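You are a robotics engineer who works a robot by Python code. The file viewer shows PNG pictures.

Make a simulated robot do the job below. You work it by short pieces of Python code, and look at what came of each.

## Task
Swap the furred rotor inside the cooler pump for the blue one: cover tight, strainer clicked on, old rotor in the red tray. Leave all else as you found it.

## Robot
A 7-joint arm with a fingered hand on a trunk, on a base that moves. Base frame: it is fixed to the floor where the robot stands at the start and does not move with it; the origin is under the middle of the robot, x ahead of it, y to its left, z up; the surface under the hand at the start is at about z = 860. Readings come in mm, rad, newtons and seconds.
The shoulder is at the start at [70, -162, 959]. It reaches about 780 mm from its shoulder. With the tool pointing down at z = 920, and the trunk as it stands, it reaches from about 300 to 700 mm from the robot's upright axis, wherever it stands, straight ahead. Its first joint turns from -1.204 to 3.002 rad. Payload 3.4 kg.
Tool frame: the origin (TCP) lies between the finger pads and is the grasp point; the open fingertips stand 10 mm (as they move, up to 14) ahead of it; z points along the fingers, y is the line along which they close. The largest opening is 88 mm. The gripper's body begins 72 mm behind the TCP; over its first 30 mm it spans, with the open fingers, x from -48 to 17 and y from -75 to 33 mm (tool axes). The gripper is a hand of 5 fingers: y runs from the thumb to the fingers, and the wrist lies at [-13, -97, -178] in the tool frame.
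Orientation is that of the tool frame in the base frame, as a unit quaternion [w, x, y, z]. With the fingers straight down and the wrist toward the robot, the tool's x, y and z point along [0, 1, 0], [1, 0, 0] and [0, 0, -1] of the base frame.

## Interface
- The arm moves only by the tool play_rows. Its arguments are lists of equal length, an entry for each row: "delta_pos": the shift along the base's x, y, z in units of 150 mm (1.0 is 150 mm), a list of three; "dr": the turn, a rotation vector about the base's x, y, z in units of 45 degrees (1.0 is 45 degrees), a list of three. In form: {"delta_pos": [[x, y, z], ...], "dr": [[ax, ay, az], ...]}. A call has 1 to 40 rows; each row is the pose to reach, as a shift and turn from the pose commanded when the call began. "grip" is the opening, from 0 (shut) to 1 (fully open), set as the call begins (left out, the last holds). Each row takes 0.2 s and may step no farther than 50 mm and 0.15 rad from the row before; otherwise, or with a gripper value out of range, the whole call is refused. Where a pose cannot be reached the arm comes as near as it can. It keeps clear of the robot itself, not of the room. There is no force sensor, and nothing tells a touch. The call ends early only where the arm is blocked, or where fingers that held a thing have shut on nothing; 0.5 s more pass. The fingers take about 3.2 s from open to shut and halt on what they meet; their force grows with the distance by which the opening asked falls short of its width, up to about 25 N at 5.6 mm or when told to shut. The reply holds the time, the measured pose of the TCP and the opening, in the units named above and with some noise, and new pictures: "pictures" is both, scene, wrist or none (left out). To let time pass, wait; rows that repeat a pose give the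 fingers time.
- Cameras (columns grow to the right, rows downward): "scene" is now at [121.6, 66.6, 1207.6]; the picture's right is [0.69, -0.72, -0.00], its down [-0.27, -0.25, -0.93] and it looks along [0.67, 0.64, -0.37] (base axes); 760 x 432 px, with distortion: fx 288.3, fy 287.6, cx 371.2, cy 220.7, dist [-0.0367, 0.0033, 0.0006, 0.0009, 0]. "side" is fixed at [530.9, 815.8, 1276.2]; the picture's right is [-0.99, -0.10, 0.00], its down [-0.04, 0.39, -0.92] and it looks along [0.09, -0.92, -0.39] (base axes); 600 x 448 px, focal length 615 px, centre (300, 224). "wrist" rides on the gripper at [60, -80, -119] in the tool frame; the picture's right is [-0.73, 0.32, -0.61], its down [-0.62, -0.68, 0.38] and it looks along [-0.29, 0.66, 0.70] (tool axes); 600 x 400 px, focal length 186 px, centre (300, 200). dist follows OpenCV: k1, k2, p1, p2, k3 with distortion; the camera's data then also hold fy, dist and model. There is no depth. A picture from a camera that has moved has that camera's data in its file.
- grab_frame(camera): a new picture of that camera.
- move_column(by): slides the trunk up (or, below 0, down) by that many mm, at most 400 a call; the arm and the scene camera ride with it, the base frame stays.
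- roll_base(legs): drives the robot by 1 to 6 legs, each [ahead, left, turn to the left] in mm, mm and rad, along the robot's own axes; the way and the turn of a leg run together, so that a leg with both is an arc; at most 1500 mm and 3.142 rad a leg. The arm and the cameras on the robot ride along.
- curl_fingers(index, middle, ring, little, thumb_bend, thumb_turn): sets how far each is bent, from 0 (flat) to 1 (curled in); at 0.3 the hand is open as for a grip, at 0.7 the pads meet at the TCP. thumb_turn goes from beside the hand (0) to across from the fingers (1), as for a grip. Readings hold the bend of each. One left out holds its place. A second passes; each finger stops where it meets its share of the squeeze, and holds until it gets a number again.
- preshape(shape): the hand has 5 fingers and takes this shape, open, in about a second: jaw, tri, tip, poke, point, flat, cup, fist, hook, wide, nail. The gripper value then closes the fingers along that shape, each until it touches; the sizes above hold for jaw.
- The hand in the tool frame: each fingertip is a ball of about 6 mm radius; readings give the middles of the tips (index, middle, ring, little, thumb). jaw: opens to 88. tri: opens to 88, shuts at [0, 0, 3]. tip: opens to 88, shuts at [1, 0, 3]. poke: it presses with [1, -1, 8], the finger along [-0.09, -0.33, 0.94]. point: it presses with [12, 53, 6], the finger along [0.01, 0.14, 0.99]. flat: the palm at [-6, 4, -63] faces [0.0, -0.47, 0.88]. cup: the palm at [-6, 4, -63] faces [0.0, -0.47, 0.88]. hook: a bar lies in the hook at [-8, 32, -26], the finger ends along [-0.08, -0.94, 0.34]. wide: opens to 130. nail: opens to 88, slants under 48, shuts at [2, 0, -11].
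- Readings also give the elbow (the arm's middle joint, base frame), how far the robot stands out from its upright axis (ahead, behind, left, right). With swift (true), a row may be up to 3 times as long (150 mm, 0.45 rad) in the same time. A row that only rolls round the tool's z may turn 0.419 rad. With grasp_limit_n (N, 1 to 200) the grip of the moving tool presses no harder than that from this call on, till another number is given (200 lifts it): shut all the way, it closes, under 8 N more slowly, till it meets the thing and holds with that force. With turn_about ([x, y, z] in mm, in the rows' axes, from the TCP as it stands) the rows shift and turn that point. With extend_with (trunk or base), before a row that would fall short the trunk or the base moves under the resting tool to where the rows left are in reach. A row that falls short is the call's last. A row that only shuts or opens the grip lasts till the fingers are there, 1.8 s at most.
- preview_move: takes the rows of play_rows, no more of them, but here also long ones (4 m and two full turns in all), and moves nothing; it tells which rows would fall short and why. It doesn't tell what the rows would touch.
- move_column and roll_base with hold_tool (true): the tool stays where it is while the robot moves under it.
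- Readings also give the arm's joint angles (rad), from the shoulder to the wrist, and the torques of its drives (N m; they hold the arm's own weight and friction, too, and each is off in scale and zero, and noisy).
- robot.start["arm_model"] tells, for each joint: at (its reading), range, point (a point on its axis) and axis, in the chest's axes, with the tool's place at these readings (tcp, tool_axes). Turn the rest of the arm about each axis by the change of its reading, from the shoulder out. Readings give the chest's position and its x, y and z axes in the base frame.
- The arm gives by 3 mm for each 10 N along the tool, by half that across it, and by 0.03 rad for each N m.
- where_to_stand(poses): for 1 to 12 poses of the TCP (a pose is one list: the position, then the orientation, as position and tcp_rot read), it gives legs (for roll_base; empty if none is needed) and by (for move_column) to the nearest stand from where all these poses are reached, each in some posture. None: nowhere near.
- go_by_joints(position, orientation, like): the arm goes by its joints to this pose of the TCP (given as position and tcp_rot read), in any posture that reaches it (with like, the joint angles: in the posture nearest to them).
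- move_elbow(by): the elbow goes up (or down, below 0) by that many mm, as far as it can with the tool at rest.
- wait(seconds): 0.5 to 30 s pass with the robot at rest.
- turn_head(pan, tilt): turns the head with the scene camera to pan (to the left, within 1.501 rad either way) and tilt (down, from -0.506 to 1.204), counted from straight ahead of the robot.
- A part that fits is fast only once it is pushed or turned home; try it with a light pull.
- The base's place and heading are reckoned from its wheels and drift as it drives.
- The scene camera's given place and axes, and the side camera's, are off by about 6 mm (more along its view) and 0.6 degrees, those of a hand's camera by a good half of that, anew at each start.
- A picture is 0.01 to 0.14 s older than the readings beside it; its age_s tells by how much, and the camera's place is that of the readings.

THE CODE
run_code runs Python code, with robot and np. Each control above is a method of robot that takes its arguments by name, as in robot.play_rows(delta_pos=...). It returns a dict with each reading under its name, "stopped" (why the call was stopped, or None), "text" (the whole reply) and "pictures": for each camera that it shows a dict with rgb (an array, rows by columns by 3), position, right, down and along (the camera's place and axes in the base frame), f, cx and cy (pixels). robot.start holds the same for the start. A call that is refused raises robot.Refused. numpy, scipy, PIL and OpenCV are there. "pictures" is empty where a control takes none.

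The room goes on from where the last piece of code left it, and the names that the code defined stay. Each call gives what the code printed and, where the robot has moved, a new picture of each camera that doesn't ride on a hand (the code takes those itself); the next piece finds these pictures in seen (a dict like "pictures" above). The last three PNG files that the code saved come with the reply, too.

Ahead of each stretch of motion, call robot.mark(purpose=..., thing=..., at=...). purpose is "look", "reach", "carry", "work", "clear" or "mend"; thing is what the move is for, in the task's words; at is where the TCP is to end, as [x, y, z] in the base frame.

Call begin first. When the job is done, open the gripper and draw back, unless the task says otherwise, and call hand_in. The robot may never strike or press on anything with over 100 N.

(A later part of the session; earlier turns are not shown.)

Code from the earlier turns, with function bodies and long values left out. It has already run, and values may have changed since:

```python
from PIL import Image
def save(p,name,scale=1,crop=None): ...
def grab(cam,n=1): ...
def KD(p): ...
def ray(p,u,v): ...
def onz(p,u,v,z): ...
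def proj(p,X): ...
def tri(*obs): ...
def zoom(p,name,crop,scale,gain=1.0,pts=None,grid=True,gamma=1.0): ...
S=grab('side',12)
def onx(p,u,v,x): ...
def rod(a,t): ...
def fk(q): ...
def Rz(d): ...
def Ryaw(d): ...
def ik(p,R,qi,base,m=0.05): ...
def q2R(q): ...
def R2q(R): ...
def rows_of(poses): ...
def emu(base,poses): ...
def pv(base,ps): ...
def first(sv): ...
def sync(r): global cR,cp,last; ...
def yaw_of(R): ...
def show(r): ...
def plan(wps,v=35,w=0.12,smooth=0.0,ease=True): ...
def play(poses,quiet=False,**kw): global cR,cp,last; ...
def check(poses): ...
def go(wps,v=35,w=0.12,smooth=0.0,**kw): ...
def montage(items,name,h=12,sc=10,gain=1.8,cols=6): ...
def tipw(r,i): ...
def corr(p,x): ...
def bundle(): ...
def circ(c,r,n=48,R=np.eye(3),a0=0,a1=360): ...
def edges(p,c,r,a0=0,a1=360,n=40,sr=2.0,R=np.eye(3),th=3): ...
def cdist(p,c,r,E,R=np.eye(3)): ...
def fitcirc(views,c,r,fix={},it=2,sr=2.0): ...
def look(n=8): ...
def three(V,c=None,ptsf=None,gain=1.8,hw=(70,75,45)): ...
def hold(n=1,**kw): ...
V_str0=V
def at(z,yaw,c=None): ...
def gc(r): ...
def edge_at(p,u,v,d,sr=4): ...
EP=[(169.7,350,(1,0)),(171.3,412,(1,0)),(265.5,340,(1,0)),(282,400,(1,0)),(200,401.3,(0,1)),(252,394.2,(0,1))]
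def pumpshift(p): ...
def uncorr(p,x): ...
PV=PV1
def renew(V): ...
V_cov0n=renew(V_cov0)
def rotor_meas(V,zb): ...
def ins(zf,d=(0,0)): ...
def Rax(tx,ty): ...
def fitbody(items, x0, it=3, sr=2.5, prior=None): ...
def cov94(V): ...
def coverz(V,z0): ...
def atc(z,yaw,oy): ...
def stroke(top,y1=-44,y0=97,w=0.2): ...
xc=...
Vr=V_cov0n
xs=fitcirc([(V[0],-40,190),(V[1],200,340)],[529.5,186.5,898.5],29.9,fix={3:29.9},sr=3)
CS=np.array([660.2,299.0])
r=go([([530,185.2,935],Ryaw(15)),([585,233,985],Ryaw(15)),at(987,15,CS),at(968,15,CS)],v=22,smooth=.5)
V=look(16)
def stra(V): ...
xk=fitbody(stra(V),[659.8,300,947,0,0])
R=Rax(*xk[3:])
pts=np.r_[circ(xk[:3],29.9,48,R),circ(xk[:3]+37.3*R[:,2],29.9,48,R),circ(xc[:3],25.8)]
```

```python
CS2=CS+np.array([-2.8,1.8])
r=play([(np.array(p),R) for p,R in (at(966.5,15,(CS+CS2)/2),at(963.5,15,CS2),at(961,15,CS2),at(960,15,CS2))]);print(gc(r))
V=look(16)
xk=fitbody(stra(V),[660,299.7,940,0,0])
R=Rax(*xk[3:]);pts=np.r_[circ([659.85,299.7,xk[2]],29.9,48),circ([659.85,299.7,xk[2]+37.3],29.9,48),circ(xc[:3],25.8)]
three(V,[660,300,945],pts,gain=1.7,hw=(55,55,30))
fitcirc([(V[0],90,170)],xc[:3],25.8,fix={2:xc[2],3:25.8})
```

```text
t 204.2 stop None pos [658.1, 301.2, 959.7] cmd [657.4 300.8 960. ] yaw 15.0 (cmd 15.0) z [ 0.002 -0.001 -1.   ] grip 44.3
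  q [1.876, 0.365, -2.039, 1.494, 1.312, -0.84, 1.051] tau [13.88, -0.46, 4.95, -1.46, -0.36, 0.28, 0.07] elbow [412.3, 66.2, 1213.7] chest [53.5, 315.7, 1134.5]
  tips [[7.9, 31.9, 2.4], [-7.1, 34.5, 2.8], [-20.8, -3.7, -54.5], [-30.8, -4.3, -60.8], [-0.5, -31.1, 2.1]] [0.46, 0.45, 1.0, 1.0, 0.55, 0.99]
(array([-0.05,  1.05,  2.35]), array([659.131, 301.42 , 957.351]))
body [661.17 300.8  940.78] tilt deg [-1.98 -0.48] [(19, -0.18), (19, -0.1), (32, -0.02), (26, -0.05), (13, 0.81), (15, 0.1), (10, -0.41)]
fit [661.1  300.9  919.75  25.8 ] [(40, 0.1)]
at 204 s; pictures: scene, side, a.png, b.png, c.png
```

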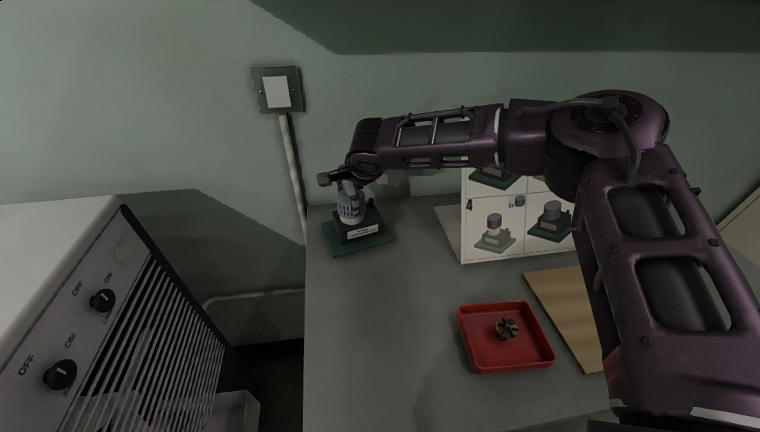

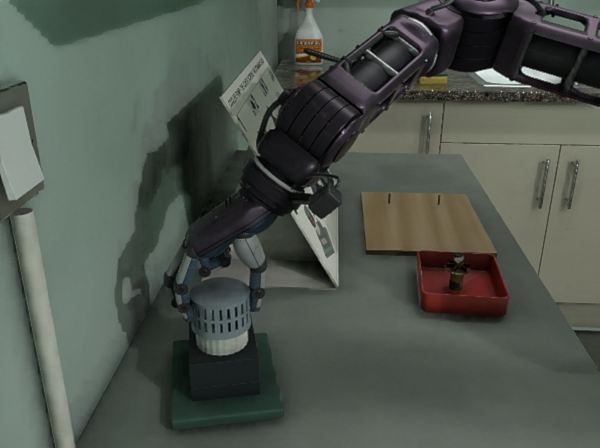

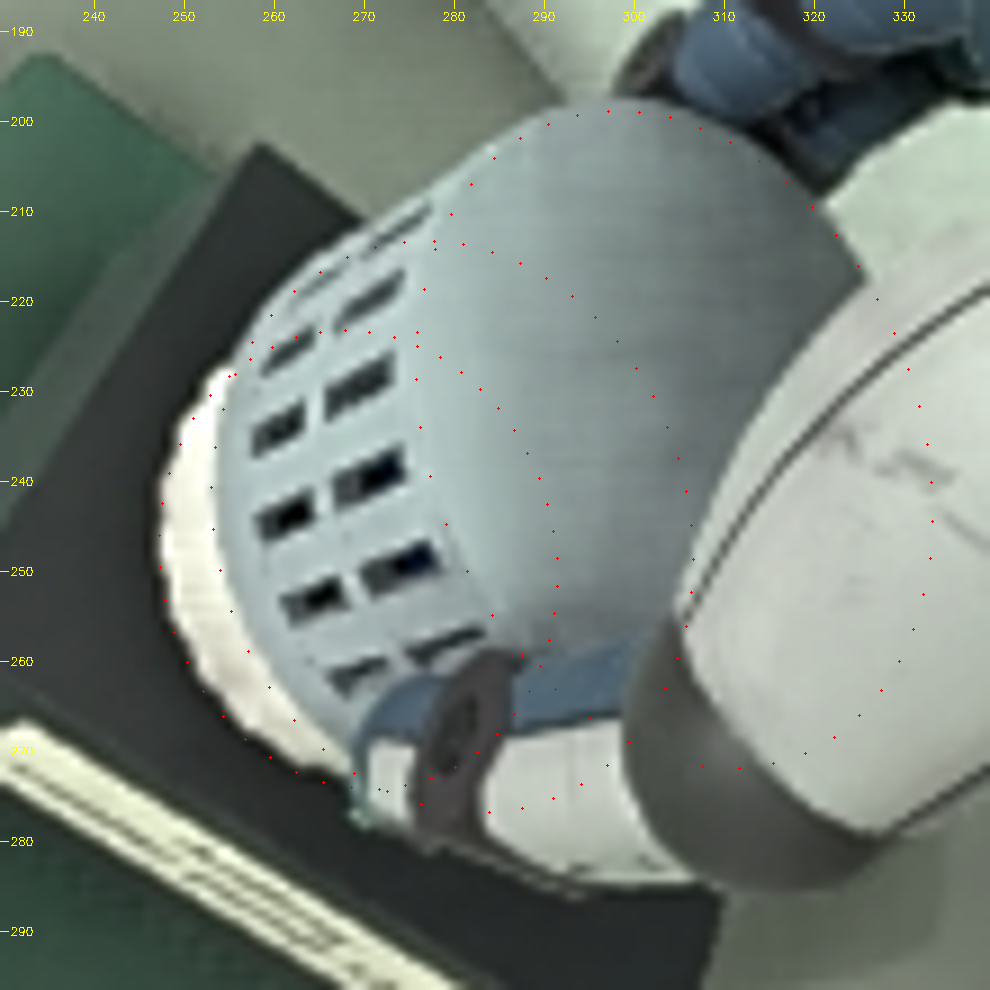

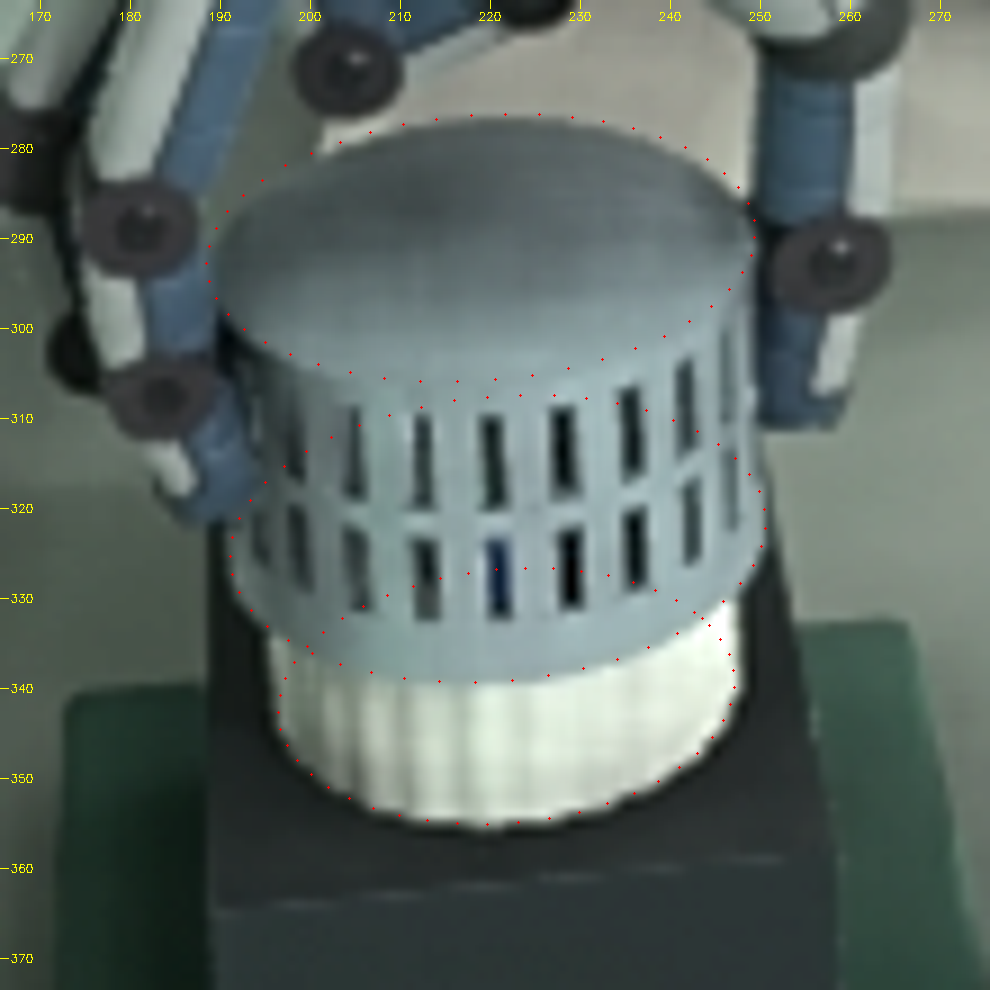

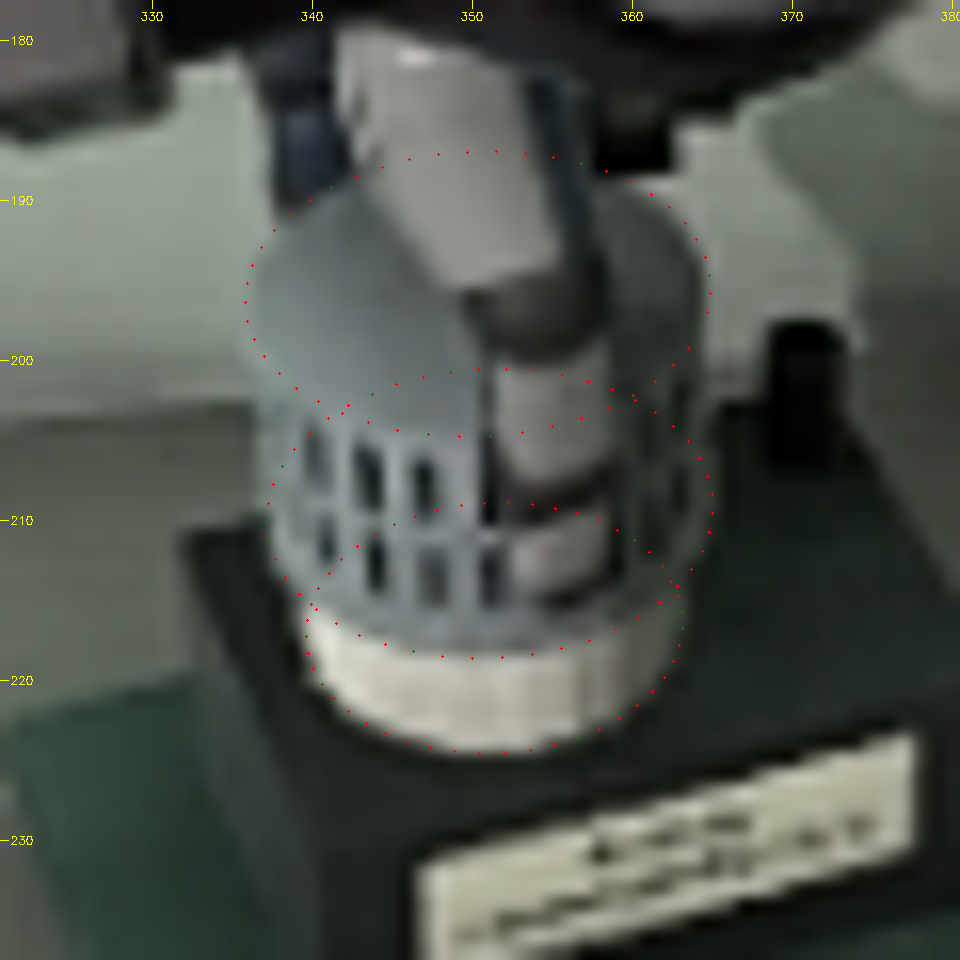

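```python
def strz(p,c=(659.85,299.9),z0=919.5):
    a=fitcirc([(p,215,325)],[c[0],c[1],z0+37.3],29.9,fix={0:c[0],1:c[1],3:29.9},sr=3)
    b=fitcirc([(p,50,160)],[c[0],c[1],z0],29.9,fix={0:c[0],1:c[1],3:29.9},sr=3)
    return a[2],b[2]
print('ref');strz(PV['S'],(660.15,300.9))
robot.mark(purpose='work',thing='strainer',at=[657,301,936])
r=play([(np.array(p),R) for p,R in [at(z,15,CS2) for z in (958.5,956.5,954,951,948,945,942.5,940.5,939,937.5,936)]]);print(gc(r))
V=look(10);strz(V[1],z0=920.5);pumpshift(V[1])
three(V,[660,300,935],gain=1.7,hw=(55,55,30))
```

```text
ref
fit [660.15 300.9  956.7   29.9 ] [(40, 0.2)]
fit [660.15 300.9  919.32  29.9 ] [(40, 0.1)]
t 206.6 stop None pos [656.0, 302.5, 941.4] cmd [657.4 300.8 936. ] yaw 15.0 (cmd 15.0) z [ 0.006  0.001 -1.   ] grip 44.3
  q [1.834, 0.361, -2.047, 1.491, 1.255, -0.817, 1.087] tau [10.74, -0.87, 3.19, -1.15, -0.03, 0.08, 0.04] elbow [413.2, 70.2, 1199.0] chest [51.6, 315.7, 1133.8]
  tips [[7.9, 31.9, 2.4], [-8.4, 33.4, 2.6], [-20.8, -3.7, -54.5], [-30.8, -4.3, -60.8], [-0.5, -31.1, 2.1]] [0.46, 0.45, 1.0, 1.0, 0.55, 1.0]
(array([-0.375,  0.775,  2.3  ]), array([656.858, 302.339, 939.105]))
fit [659.85 299.9  957.69  29.9 ] [(32, 0.2)]
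fit [659.85 299.9  920.15  29.9 ] [(40, 0.1)]
pump edges [2.9, -1.05, 1.9, -2.6, -1.1, 0.0]
at 207 s; pictures: scene, side, a.png, b.png, c.png
```

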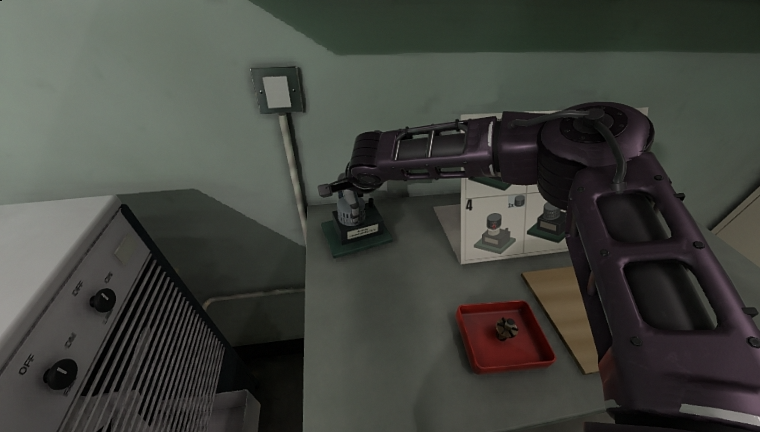

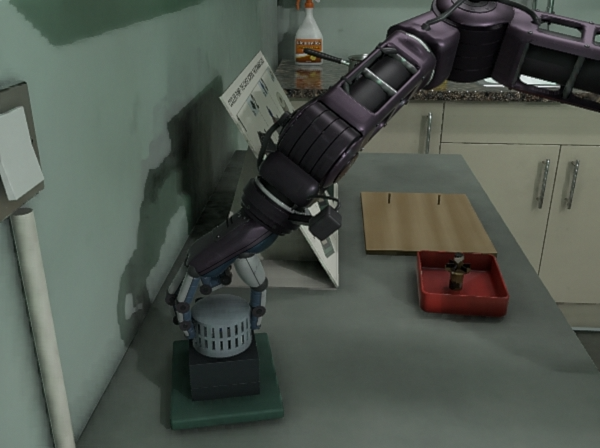

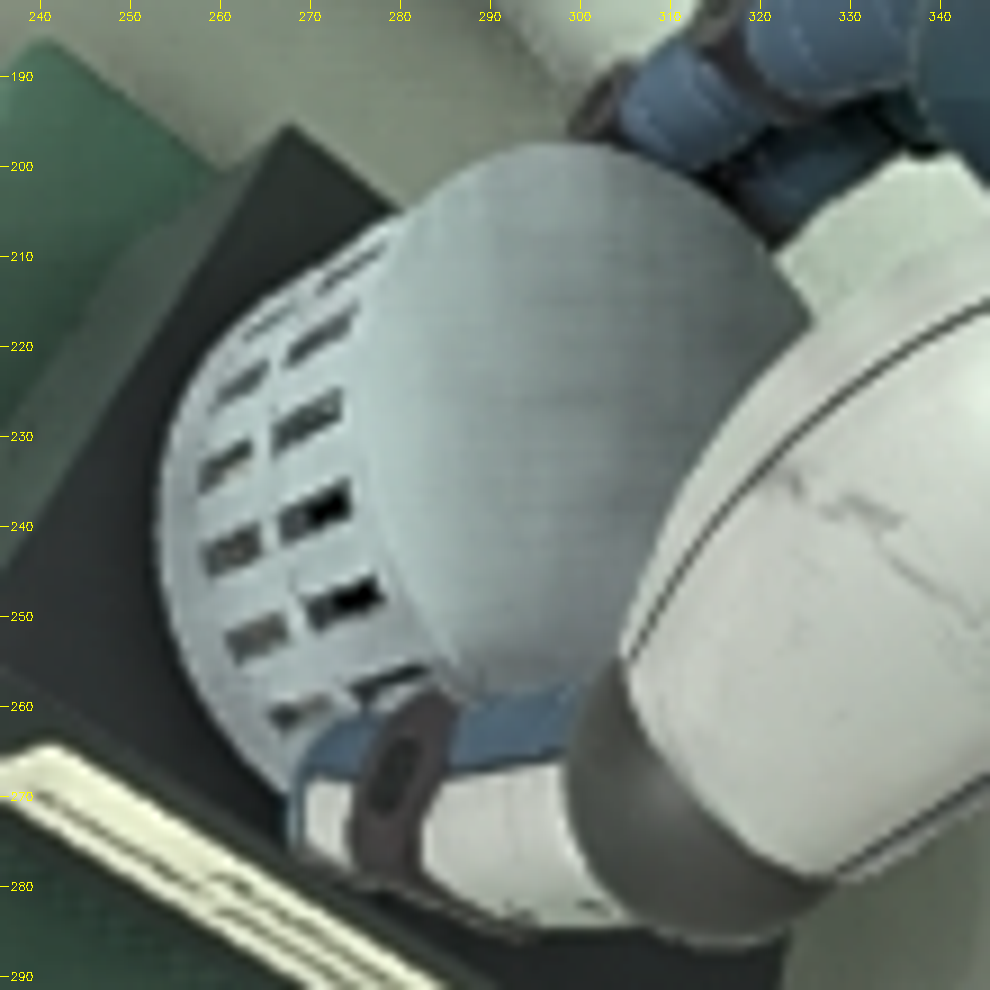

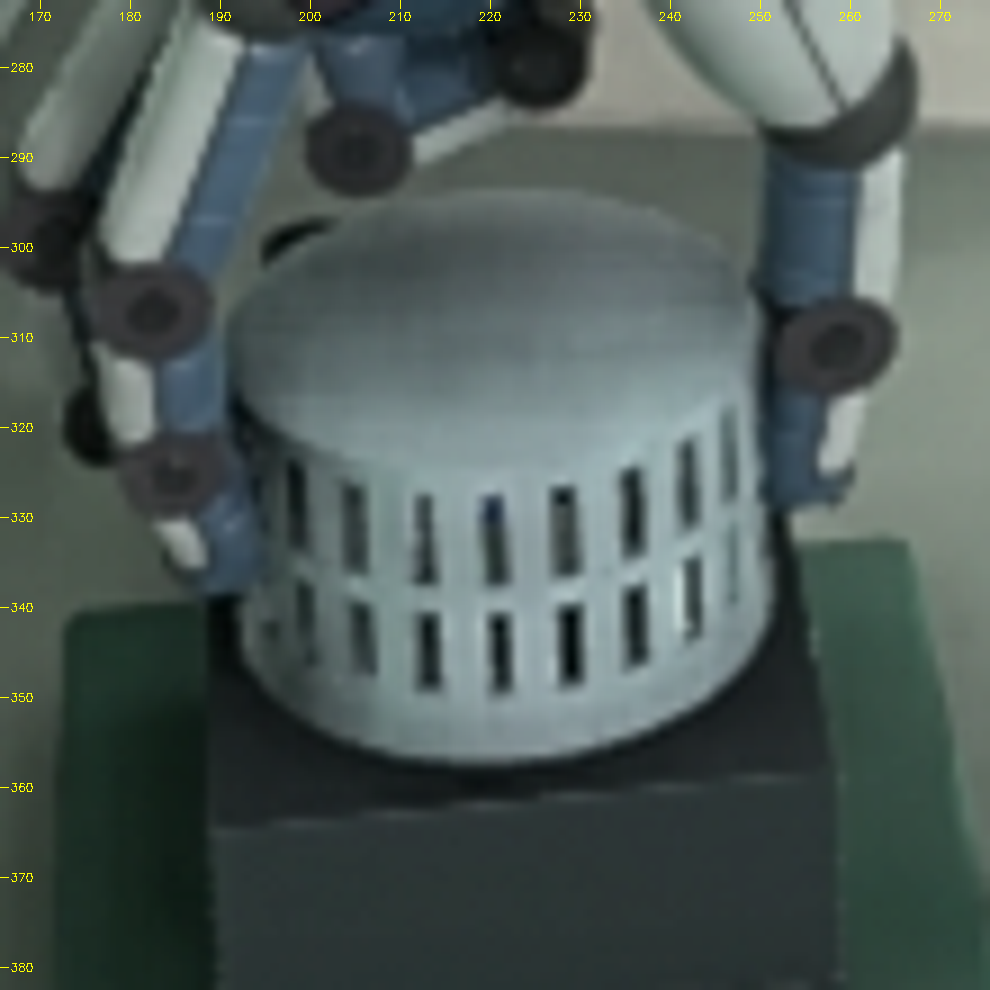

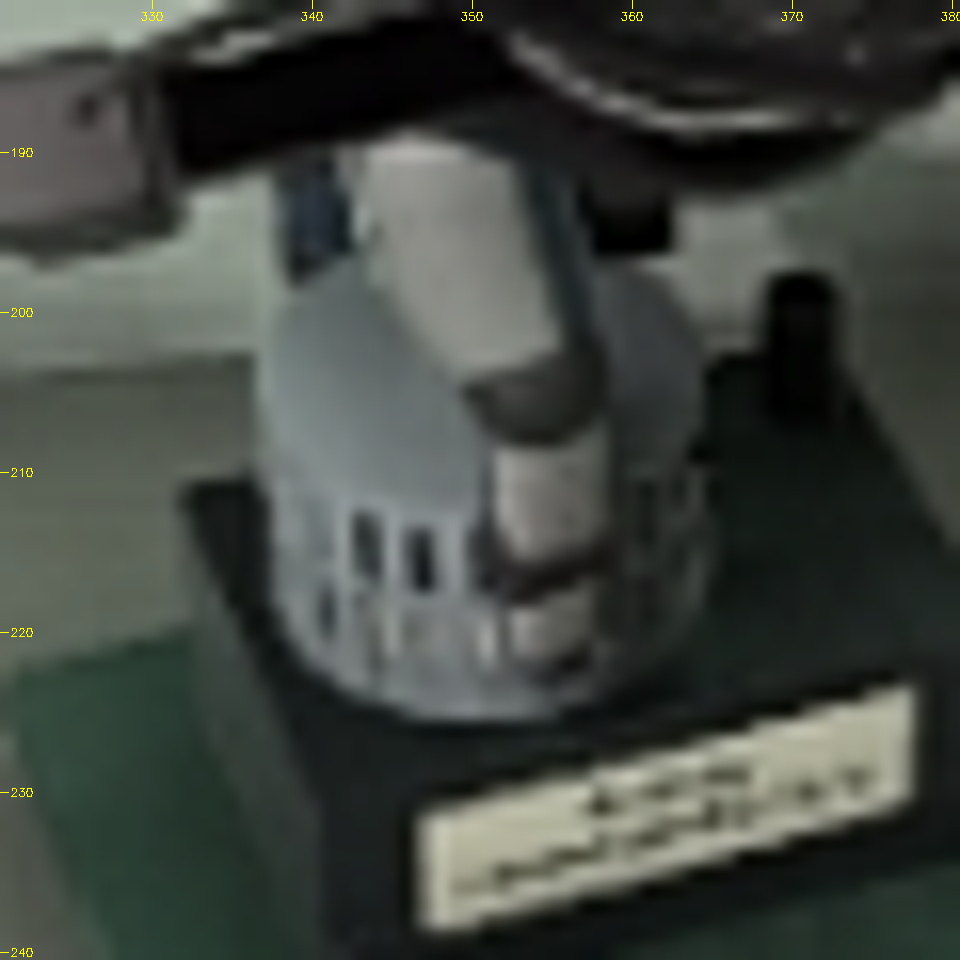

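```python
for zs_ in ((935,934,933,932),(931,930,929),(928,927,926)):
    r=play([(np.array(p),R) for p,R in [at(z,15,CS2+np.array([0.4,-0.3])) for z in zs_]]);print(gc(r))
    V=look(10);a,b=strz(V[1],z0=919.8)
    if b<919.55 or r['stopped']: break
pumpshift(V[1])
three(V,[660,300,935],gain=1.7,hw=(55,55,30))
```

```text
t 207.8 stop None pos [656.9, 302.7, 939.5] cmd [657.8 300.5 932. ] yaw 15.0 (cmd 15.0) z [ 0.01 -0.   -1.  ] grip 44.2
  q [1.829, 0.363, -2.047, 1.492, 1.243, -0.815, 1.094] tau [8.28, -0.6, 1.29, 0.05, 0.54, -0.34, -0.1] elbow [412.6, 70.2, 1195.8] chest [50.7, 316.0, 1134.6]
  tips [[7.9, 31.9, 2.4], [-8.4, 33.4, 2.6], [-20.8, -3.7, -54.5], [-30.8, -4.3, -60.8], [-1.5, -30.3, 2.2]] [0.46, 0.45, 1.0, 1.0, 0.58, 1.0]
(array([-0.875,  1.175,  2.35 ]), array([658.284, 302.158, 937.164]))
fit [659.85 299.9  956.95  29.9 ] [(35, 0.1)]
fit [659.85 299.9  919.36  29.9 ] [(40, 0.11)]
pump edges [2.9, -2.1, 1.85, -2.65, -1.1, 0.0]
at 208 s; pictures: scene, side, a.png, b.png, c.png
```

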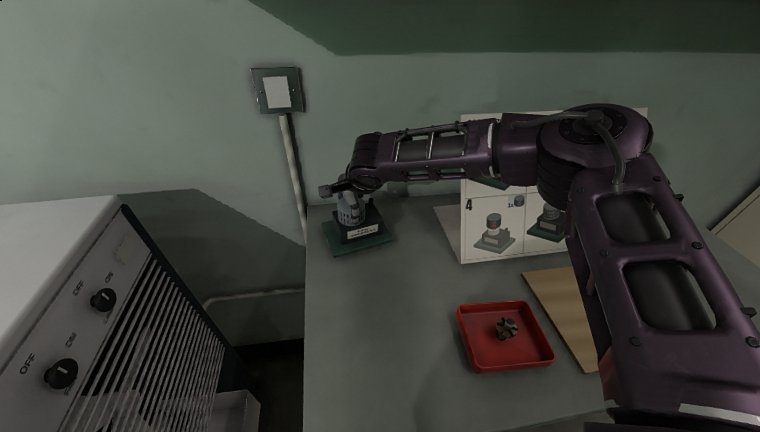

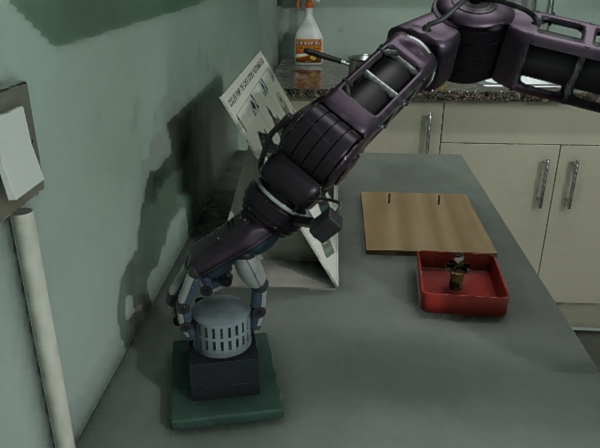

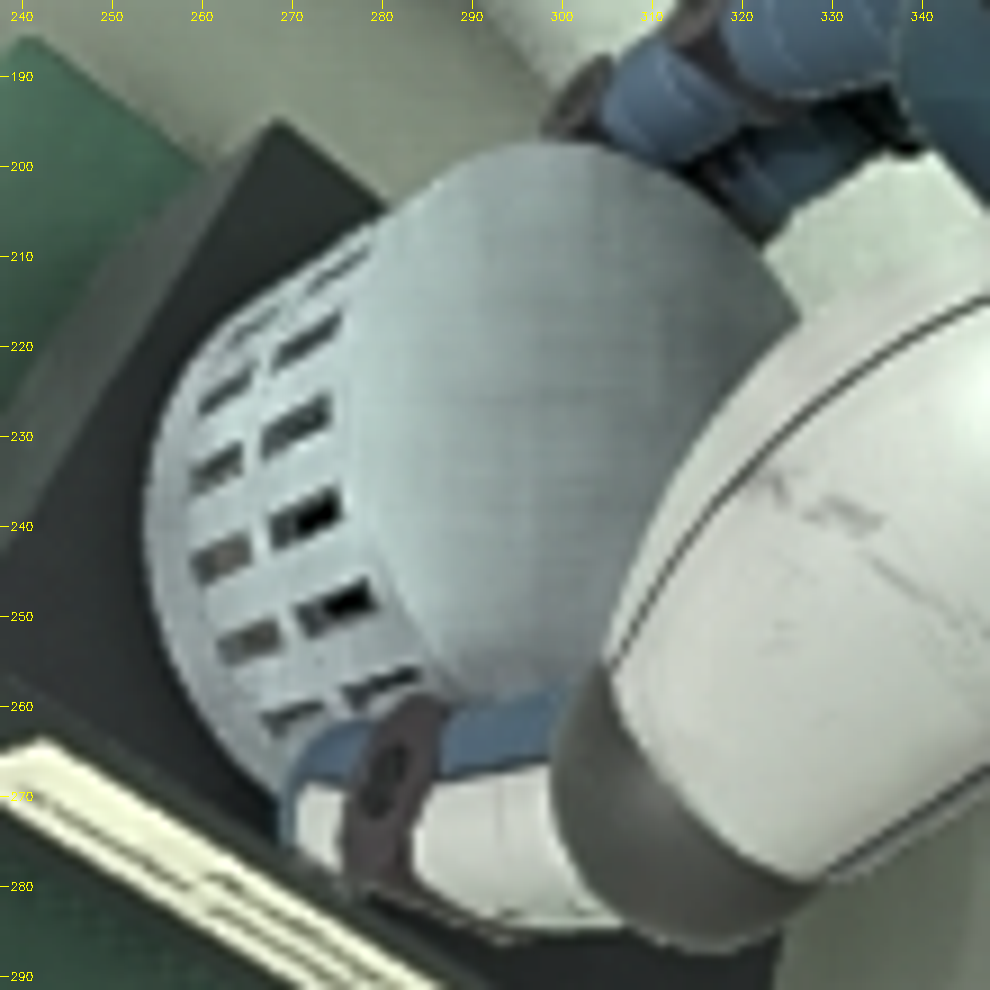

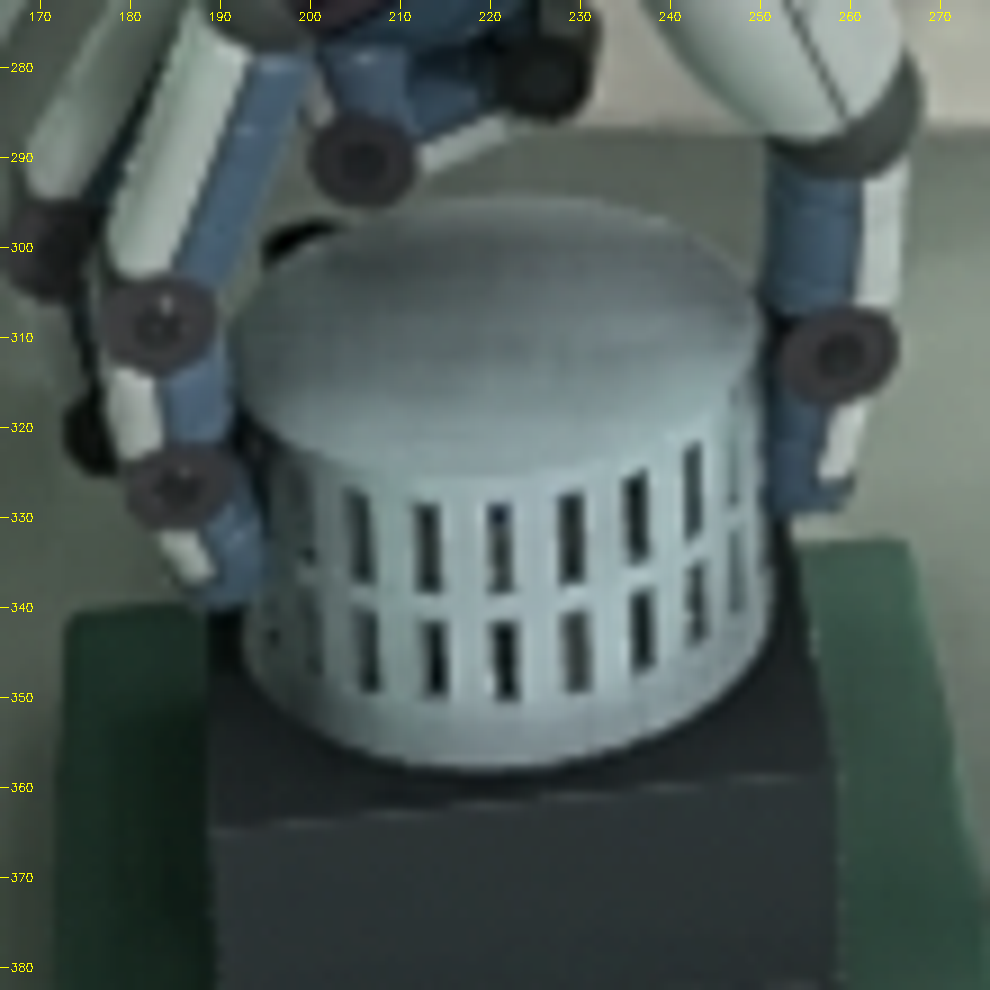

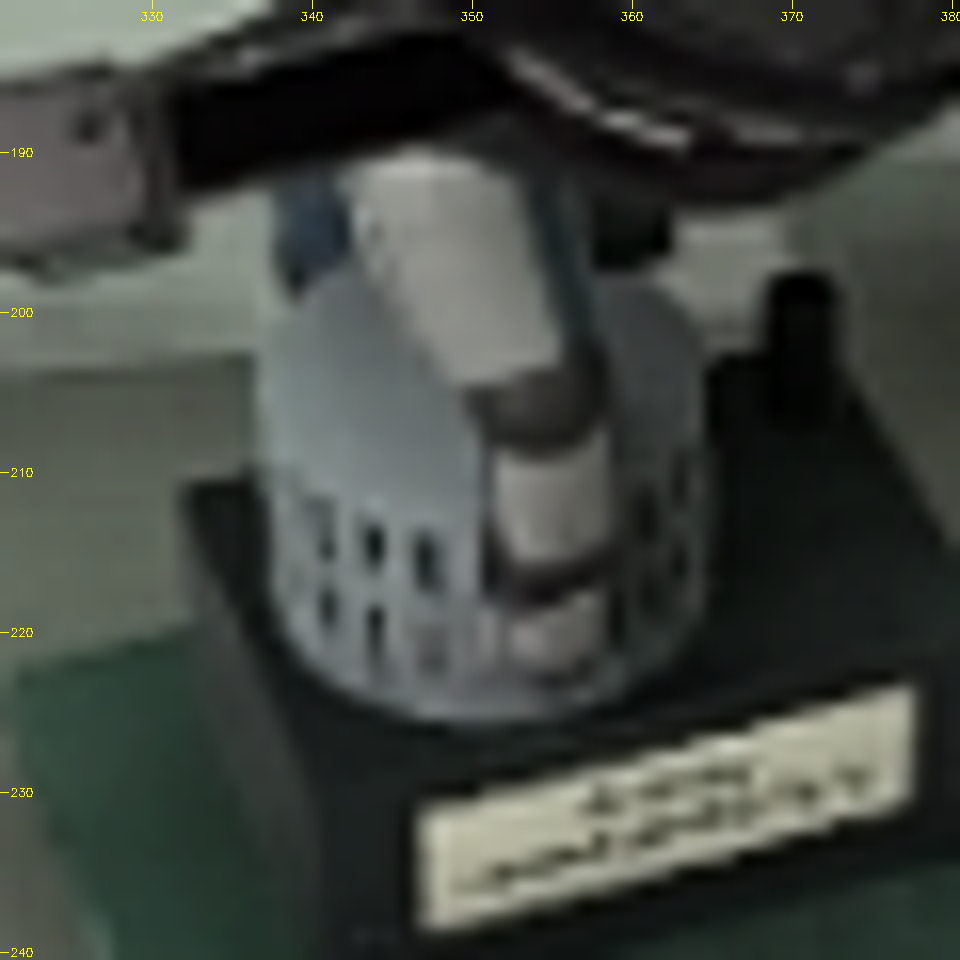

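```python
CS3=CS2+np.array([0.2,0.0])
robot.mark(purpose='work',thing='strainer',at=[658,301,941])
r=play([(np.array(p),R) for p,R in [at(z,15,CS3) for z in (935,938,939.7,940.6)]]);print(gc(r))
V=look(10);a,b=strz(V[1],z0=919.6)
zoom(V[1],'a.png',(165,270,275,380),8,1.7)
```

```text
t 208.8 stop None pos [657.5, 301.9, 941.9] cmd [657.6 300.8 940.6] yaw 15.0 (cmd 15.0) z [ 0.    -0.003 -1.   ] grip 44.4
  q [1.845, 0.356, -2.065, 1.492, 1.267, -0.808, 1.093] tau [15.5, 0.5, 5.47, -1.79, -0.56, 0.41, 0.1] elbow [412.4, 72.2, 1202.2] chest [52.9, 316.9, 1134.4]
  tips [[7.9, 31.9, 2.4], [-8.4, 33.4, 2.6], [-20.8, -3.7, -54.5], [-30.8, -4.3, -60.8], [-1.5, -30.3, 2.2]] [0.46, 0.45, 1.0, 1.0, 0.57, 1.0]
(array([-0.875,  1.175,  2.35 ]), array([658.862, 301.351, 939.552]))
fit [659.85 299.9  956.82  29.9 ] [(33, 0.2)]
fit [659.85 299.9  919.44  29.9 ] [(40, 0.1)]
at 209 s; pictures: scene, side, a.png
```

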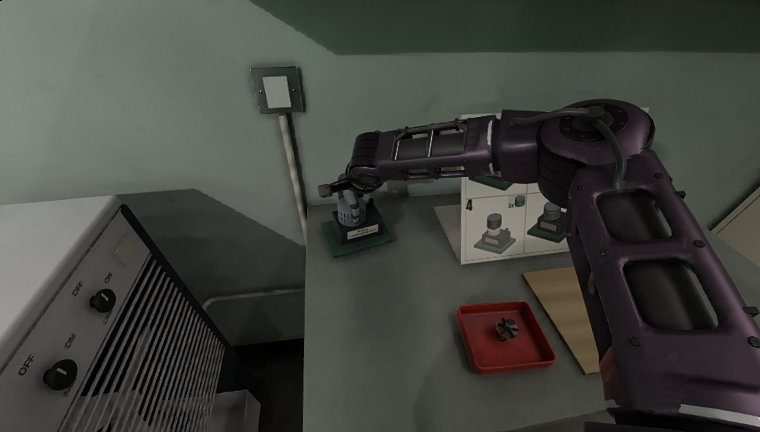

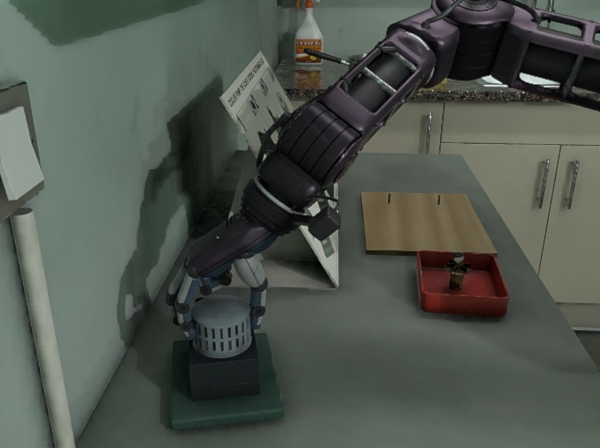

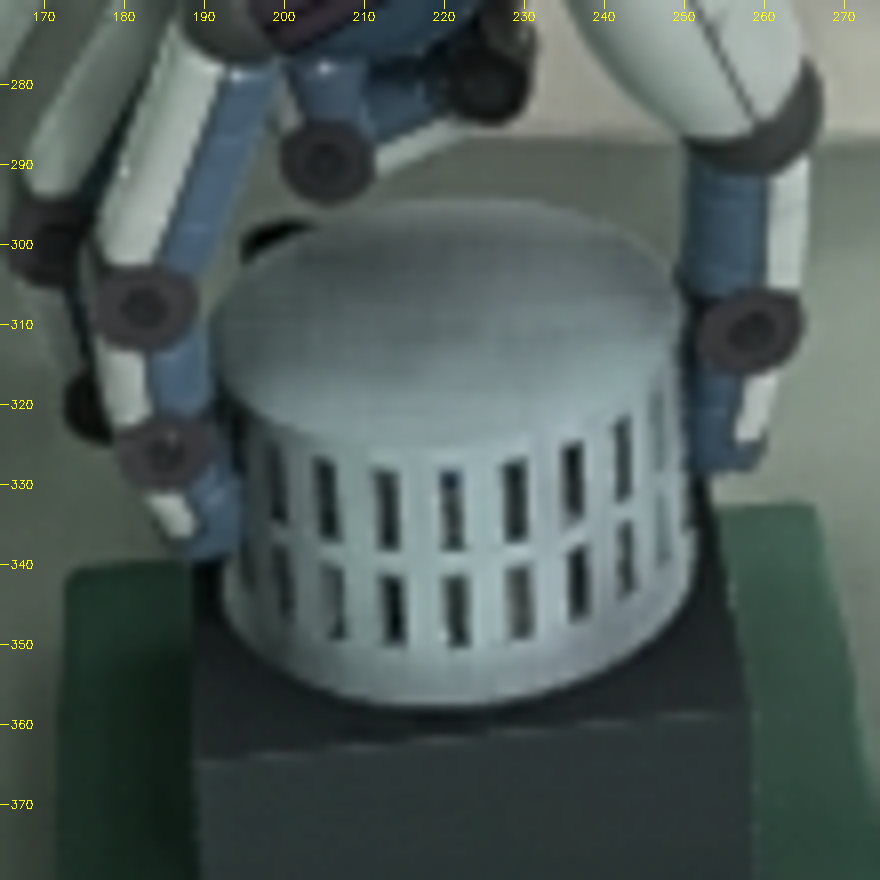

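```python
r=play([(np.array(p),R) for p,R in [at(z,15,CS3) for z in (941.2,941.6)]]);print(gc(r))
V=look(10);a,b=strz(V[1],z0=919.6)
```

```text
t 209.2 stop None pos [657.5, 301.8, 942.1] cmd [657.6 300.8 941.6] yaw 15.0 (cmd 15.0) z [ 0.002 -0.004 -1.   ] grip 44.2
  q [1.847, 0.356, -2.065, 1.494, 1.265, -0.808, 1.093] tau [16.35, 0.4, 5.96, -2.39, -0.5, 0.55, 0.05] elbow [409.1, 72.2, 1205.4] chest [53.2, 316.8, 1134.5]
  tips [[7.9, 31.9, 2.4], [-8.4, 33.4, 2.6], [-20.8, -3.7, -54.5], [-30.8, -4.3, -60.8], [-1.5, -30.3, 2.2]] [0.46, 0.45, 1.0, 1.0, 0.57, 1.0]
(array([-0.875,  1.175,  2.35 ]), array([658.866, 301.248, 939.755]))
fit [659.85 299.9  956.82  29.9 ] [(34, 0.1)]
fit [659.85 299.9  919.45  29.9 ] [(40, 0.11)]
at 209 s; pictures: scene, side
```

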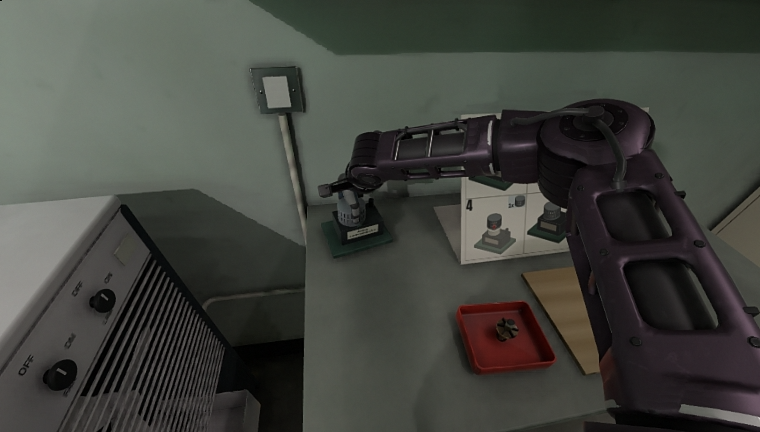

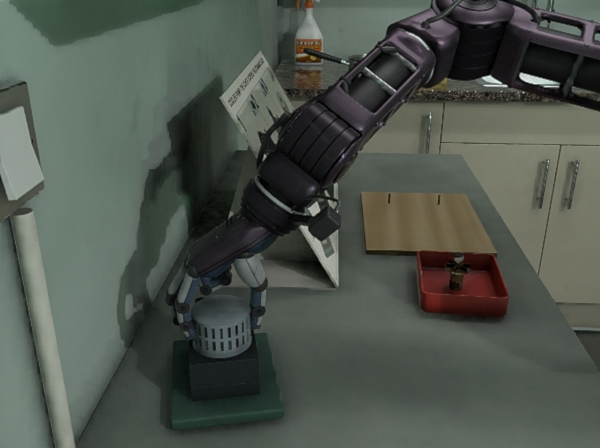

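```python
robot.mark(purpose='clear',thing='strainer',at=[500,270,1050])
r=play([(np.array([658.2,300.5,939.8]),Ryaw(15))]*1,grip=1.0)
if r['grip_width']<68: r=hold(1,grip=1.0)
r=go([([658.5,300.3,995],Ryaw(15)),([500,270,1050],Ryaw(15))],v=22,smooth=.6)
V=look(14);strz(V[1]);pumpshift(V[1])
zoom(V[1],'a.png',(160,285,300,440),6,1.8)
zoom(V[0],'b.png',(0,0,600,400),2,1.6)
d=np.abs(V[1]['rgb'].astype(float)-S['rgb']*(V[1]['rgb'][160:440].mean()/S['rgb'][160:440].mean())).sum(2)
Image.fromarray(np.clip(d*2,0,255).astype(np.uint8)).resize((1200,896)).save('c.png')
```

```text
t 209.9 stop None pos [658.0, 302.0, 942.4] cmd [658.2 300.5 939.8] yaw 14.9 (cmd 15.0) z [ 0.003  0.    -1.   ] grip 63.8
  q [1.845, 0.356, -2.065, 1.491, 1.264, -0.806, 1.091] tau [13.9, -0.82, 4.93, -1.91, -0.23, 0.33, 0.01] elbow [410.7, 73.8, 1202.0] chest [52.6, 316.9, 1134.6]
  tips [[6.9, 37.7, 4.1], [-8.3, 38.6, 3.4], [-20.8, -3.7, -54.5], [-31.1, -4.9, -59.0], [-1.3, -37.7, 1.7]] [0.41, 0.4, 1.0, 1.0, 0.42, 1.0]
t 210.7 stop None pos [658.5, 301.9, 940.4] cmd [658.2 300.5 939.8] yaw 14.9 (cmd 15.0) z [ 0.002 -0.001 -1.   ] grip 87.6
  q [1.843, 0.356, -2.065, 1.489, 1.265, -0.806, 1.089] tau [14.14, -0.09, 4.77, -1.7, -0.28, 0.24, 0.05] elbow [410.7, 73.8, 1202.0] chest [52.8, 316.9, 1134.6]
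  tips [[7.7, 48.6, 1.7], [-8.0, 50.5, 2.7], [-20.6, -5.7, -47.7], [-30.1, -7.0, -53.1], [0.4, -50.1, 1.2]] [0.3, 0.3, 0.96, 0.97, 0.3, 0.97]
t 213.7 stop None pos [500.0, 270.9, 1051.5] cmd [ 500.  270. 1050.] yaw 15.0 (cmd 15.0) z [ 0.003 -0.002 -1.   ] grip 87.5
  q [2.241, 0.644, -1.99, 2.197, 1.351, -1.08, 1.374] tau [10.36, -1.16, 4.52, -2.17, -0.33, 0.11, 0.0] elbow [333.3, -8.0, 1286.5] chest [51.0, 315.7, 1132.9]
  tips [[7.7, 48.6, 1.7], [-8.0, 50.5, 2.7], [-20.7, -6.4, -46.8], [-30.6, -8.1, -51.6], [0.4, -50.1, 1.2]] [0.3, 0.3, 0.95, 0.96, 0.3, 0.97]
fit [659.85 299.9  956.68  29.9 ] [(40, 0.1)]
fit [659.85 299.9  919.45  29.9 ] [(40, 0.1)]
pump edges [2.9, -2.2, 2.0, -2.55, -1.15, 0.05]
at 214 s; pictures: scene, side, a.png, b.png, c.png
```

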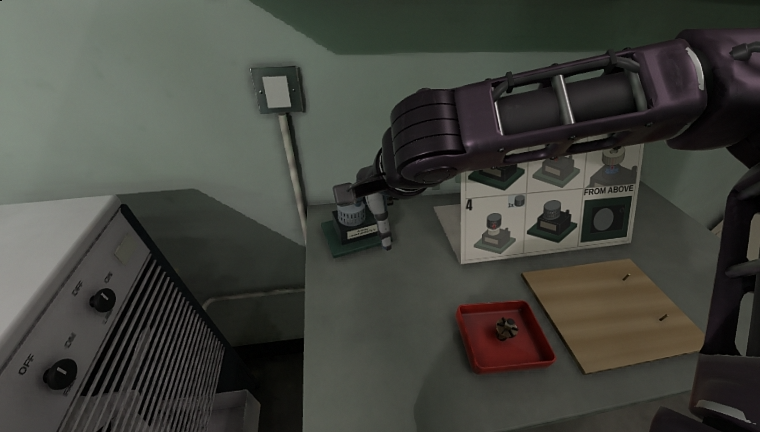

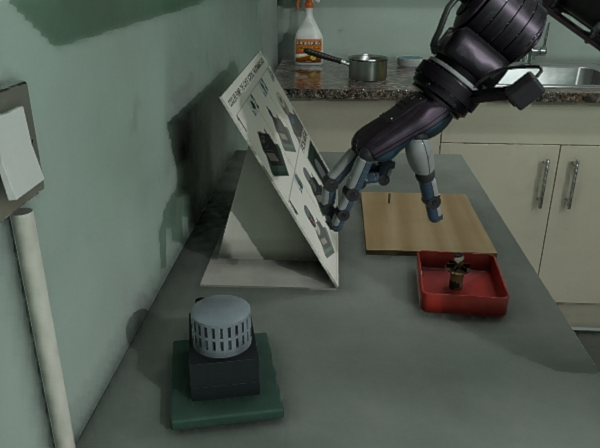

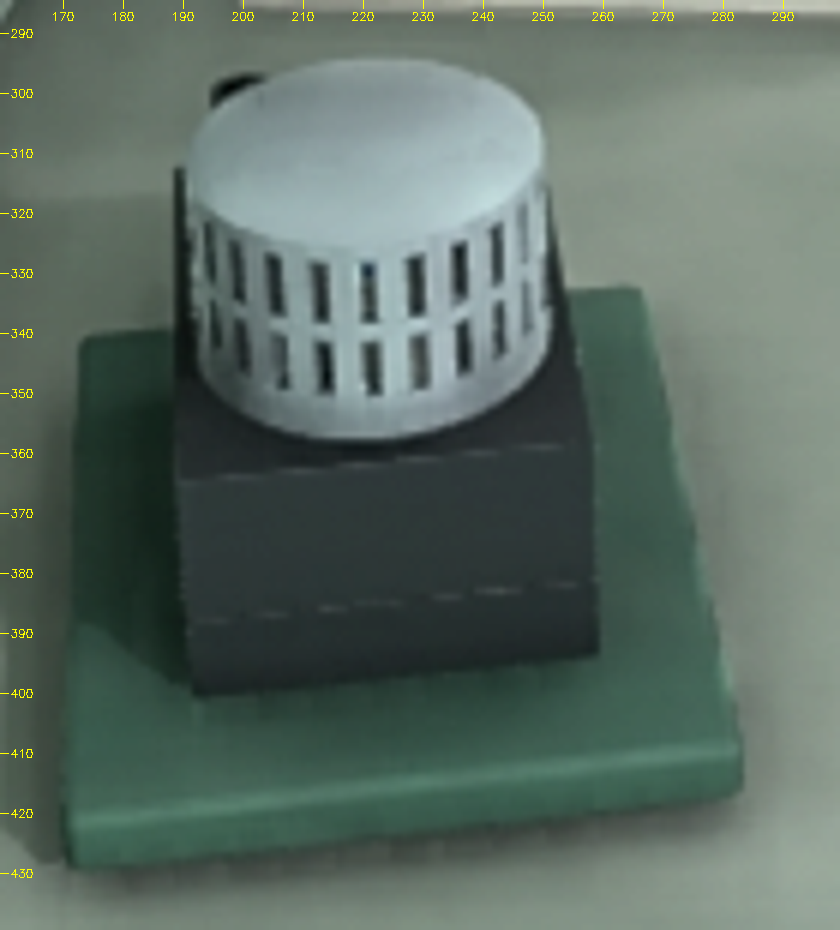

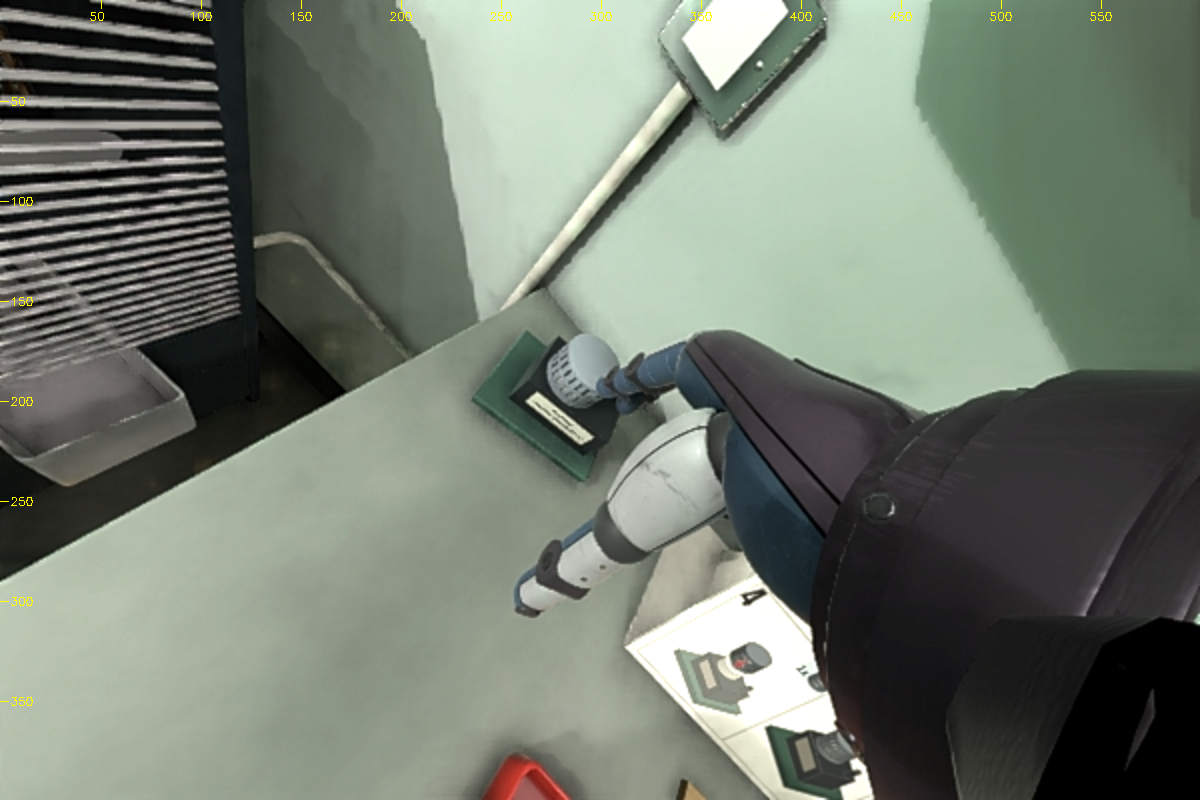

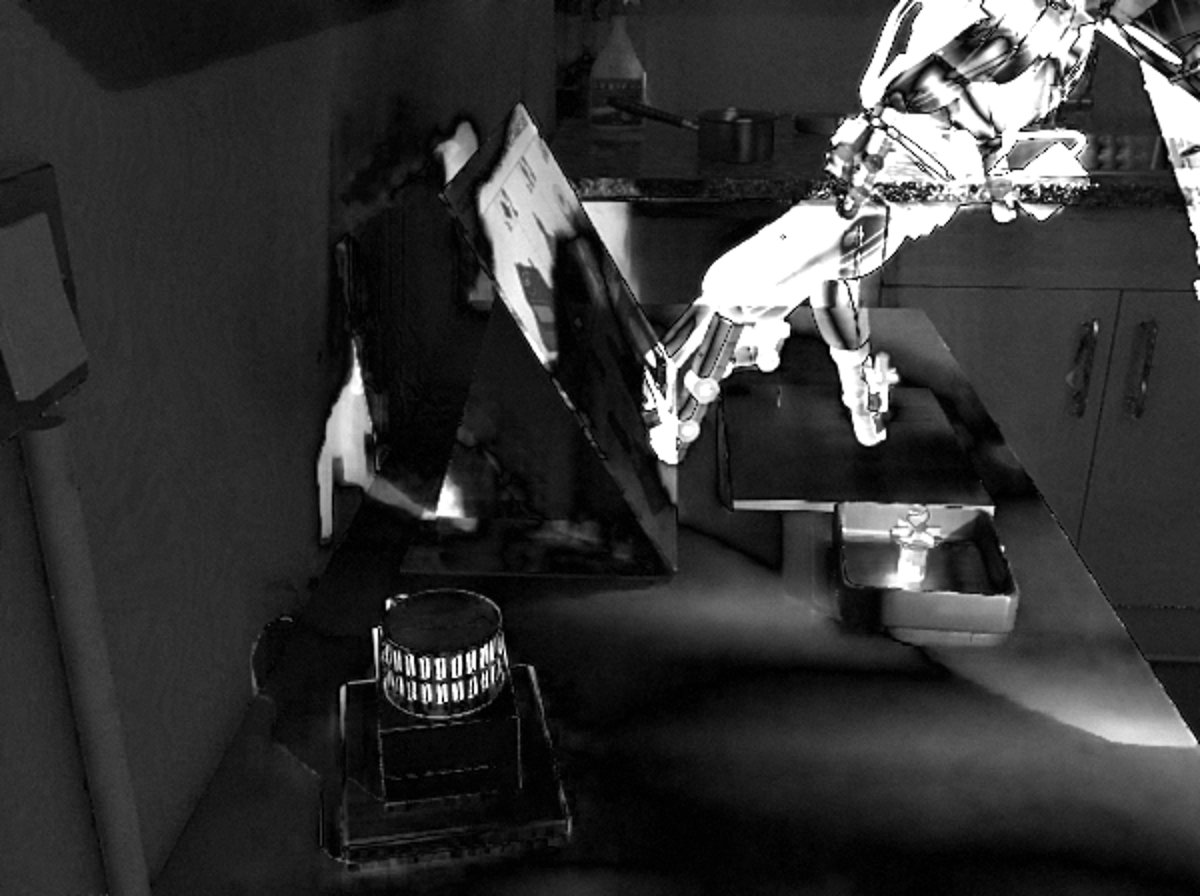

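Request:
hand_in()

```text
Handed in.
```

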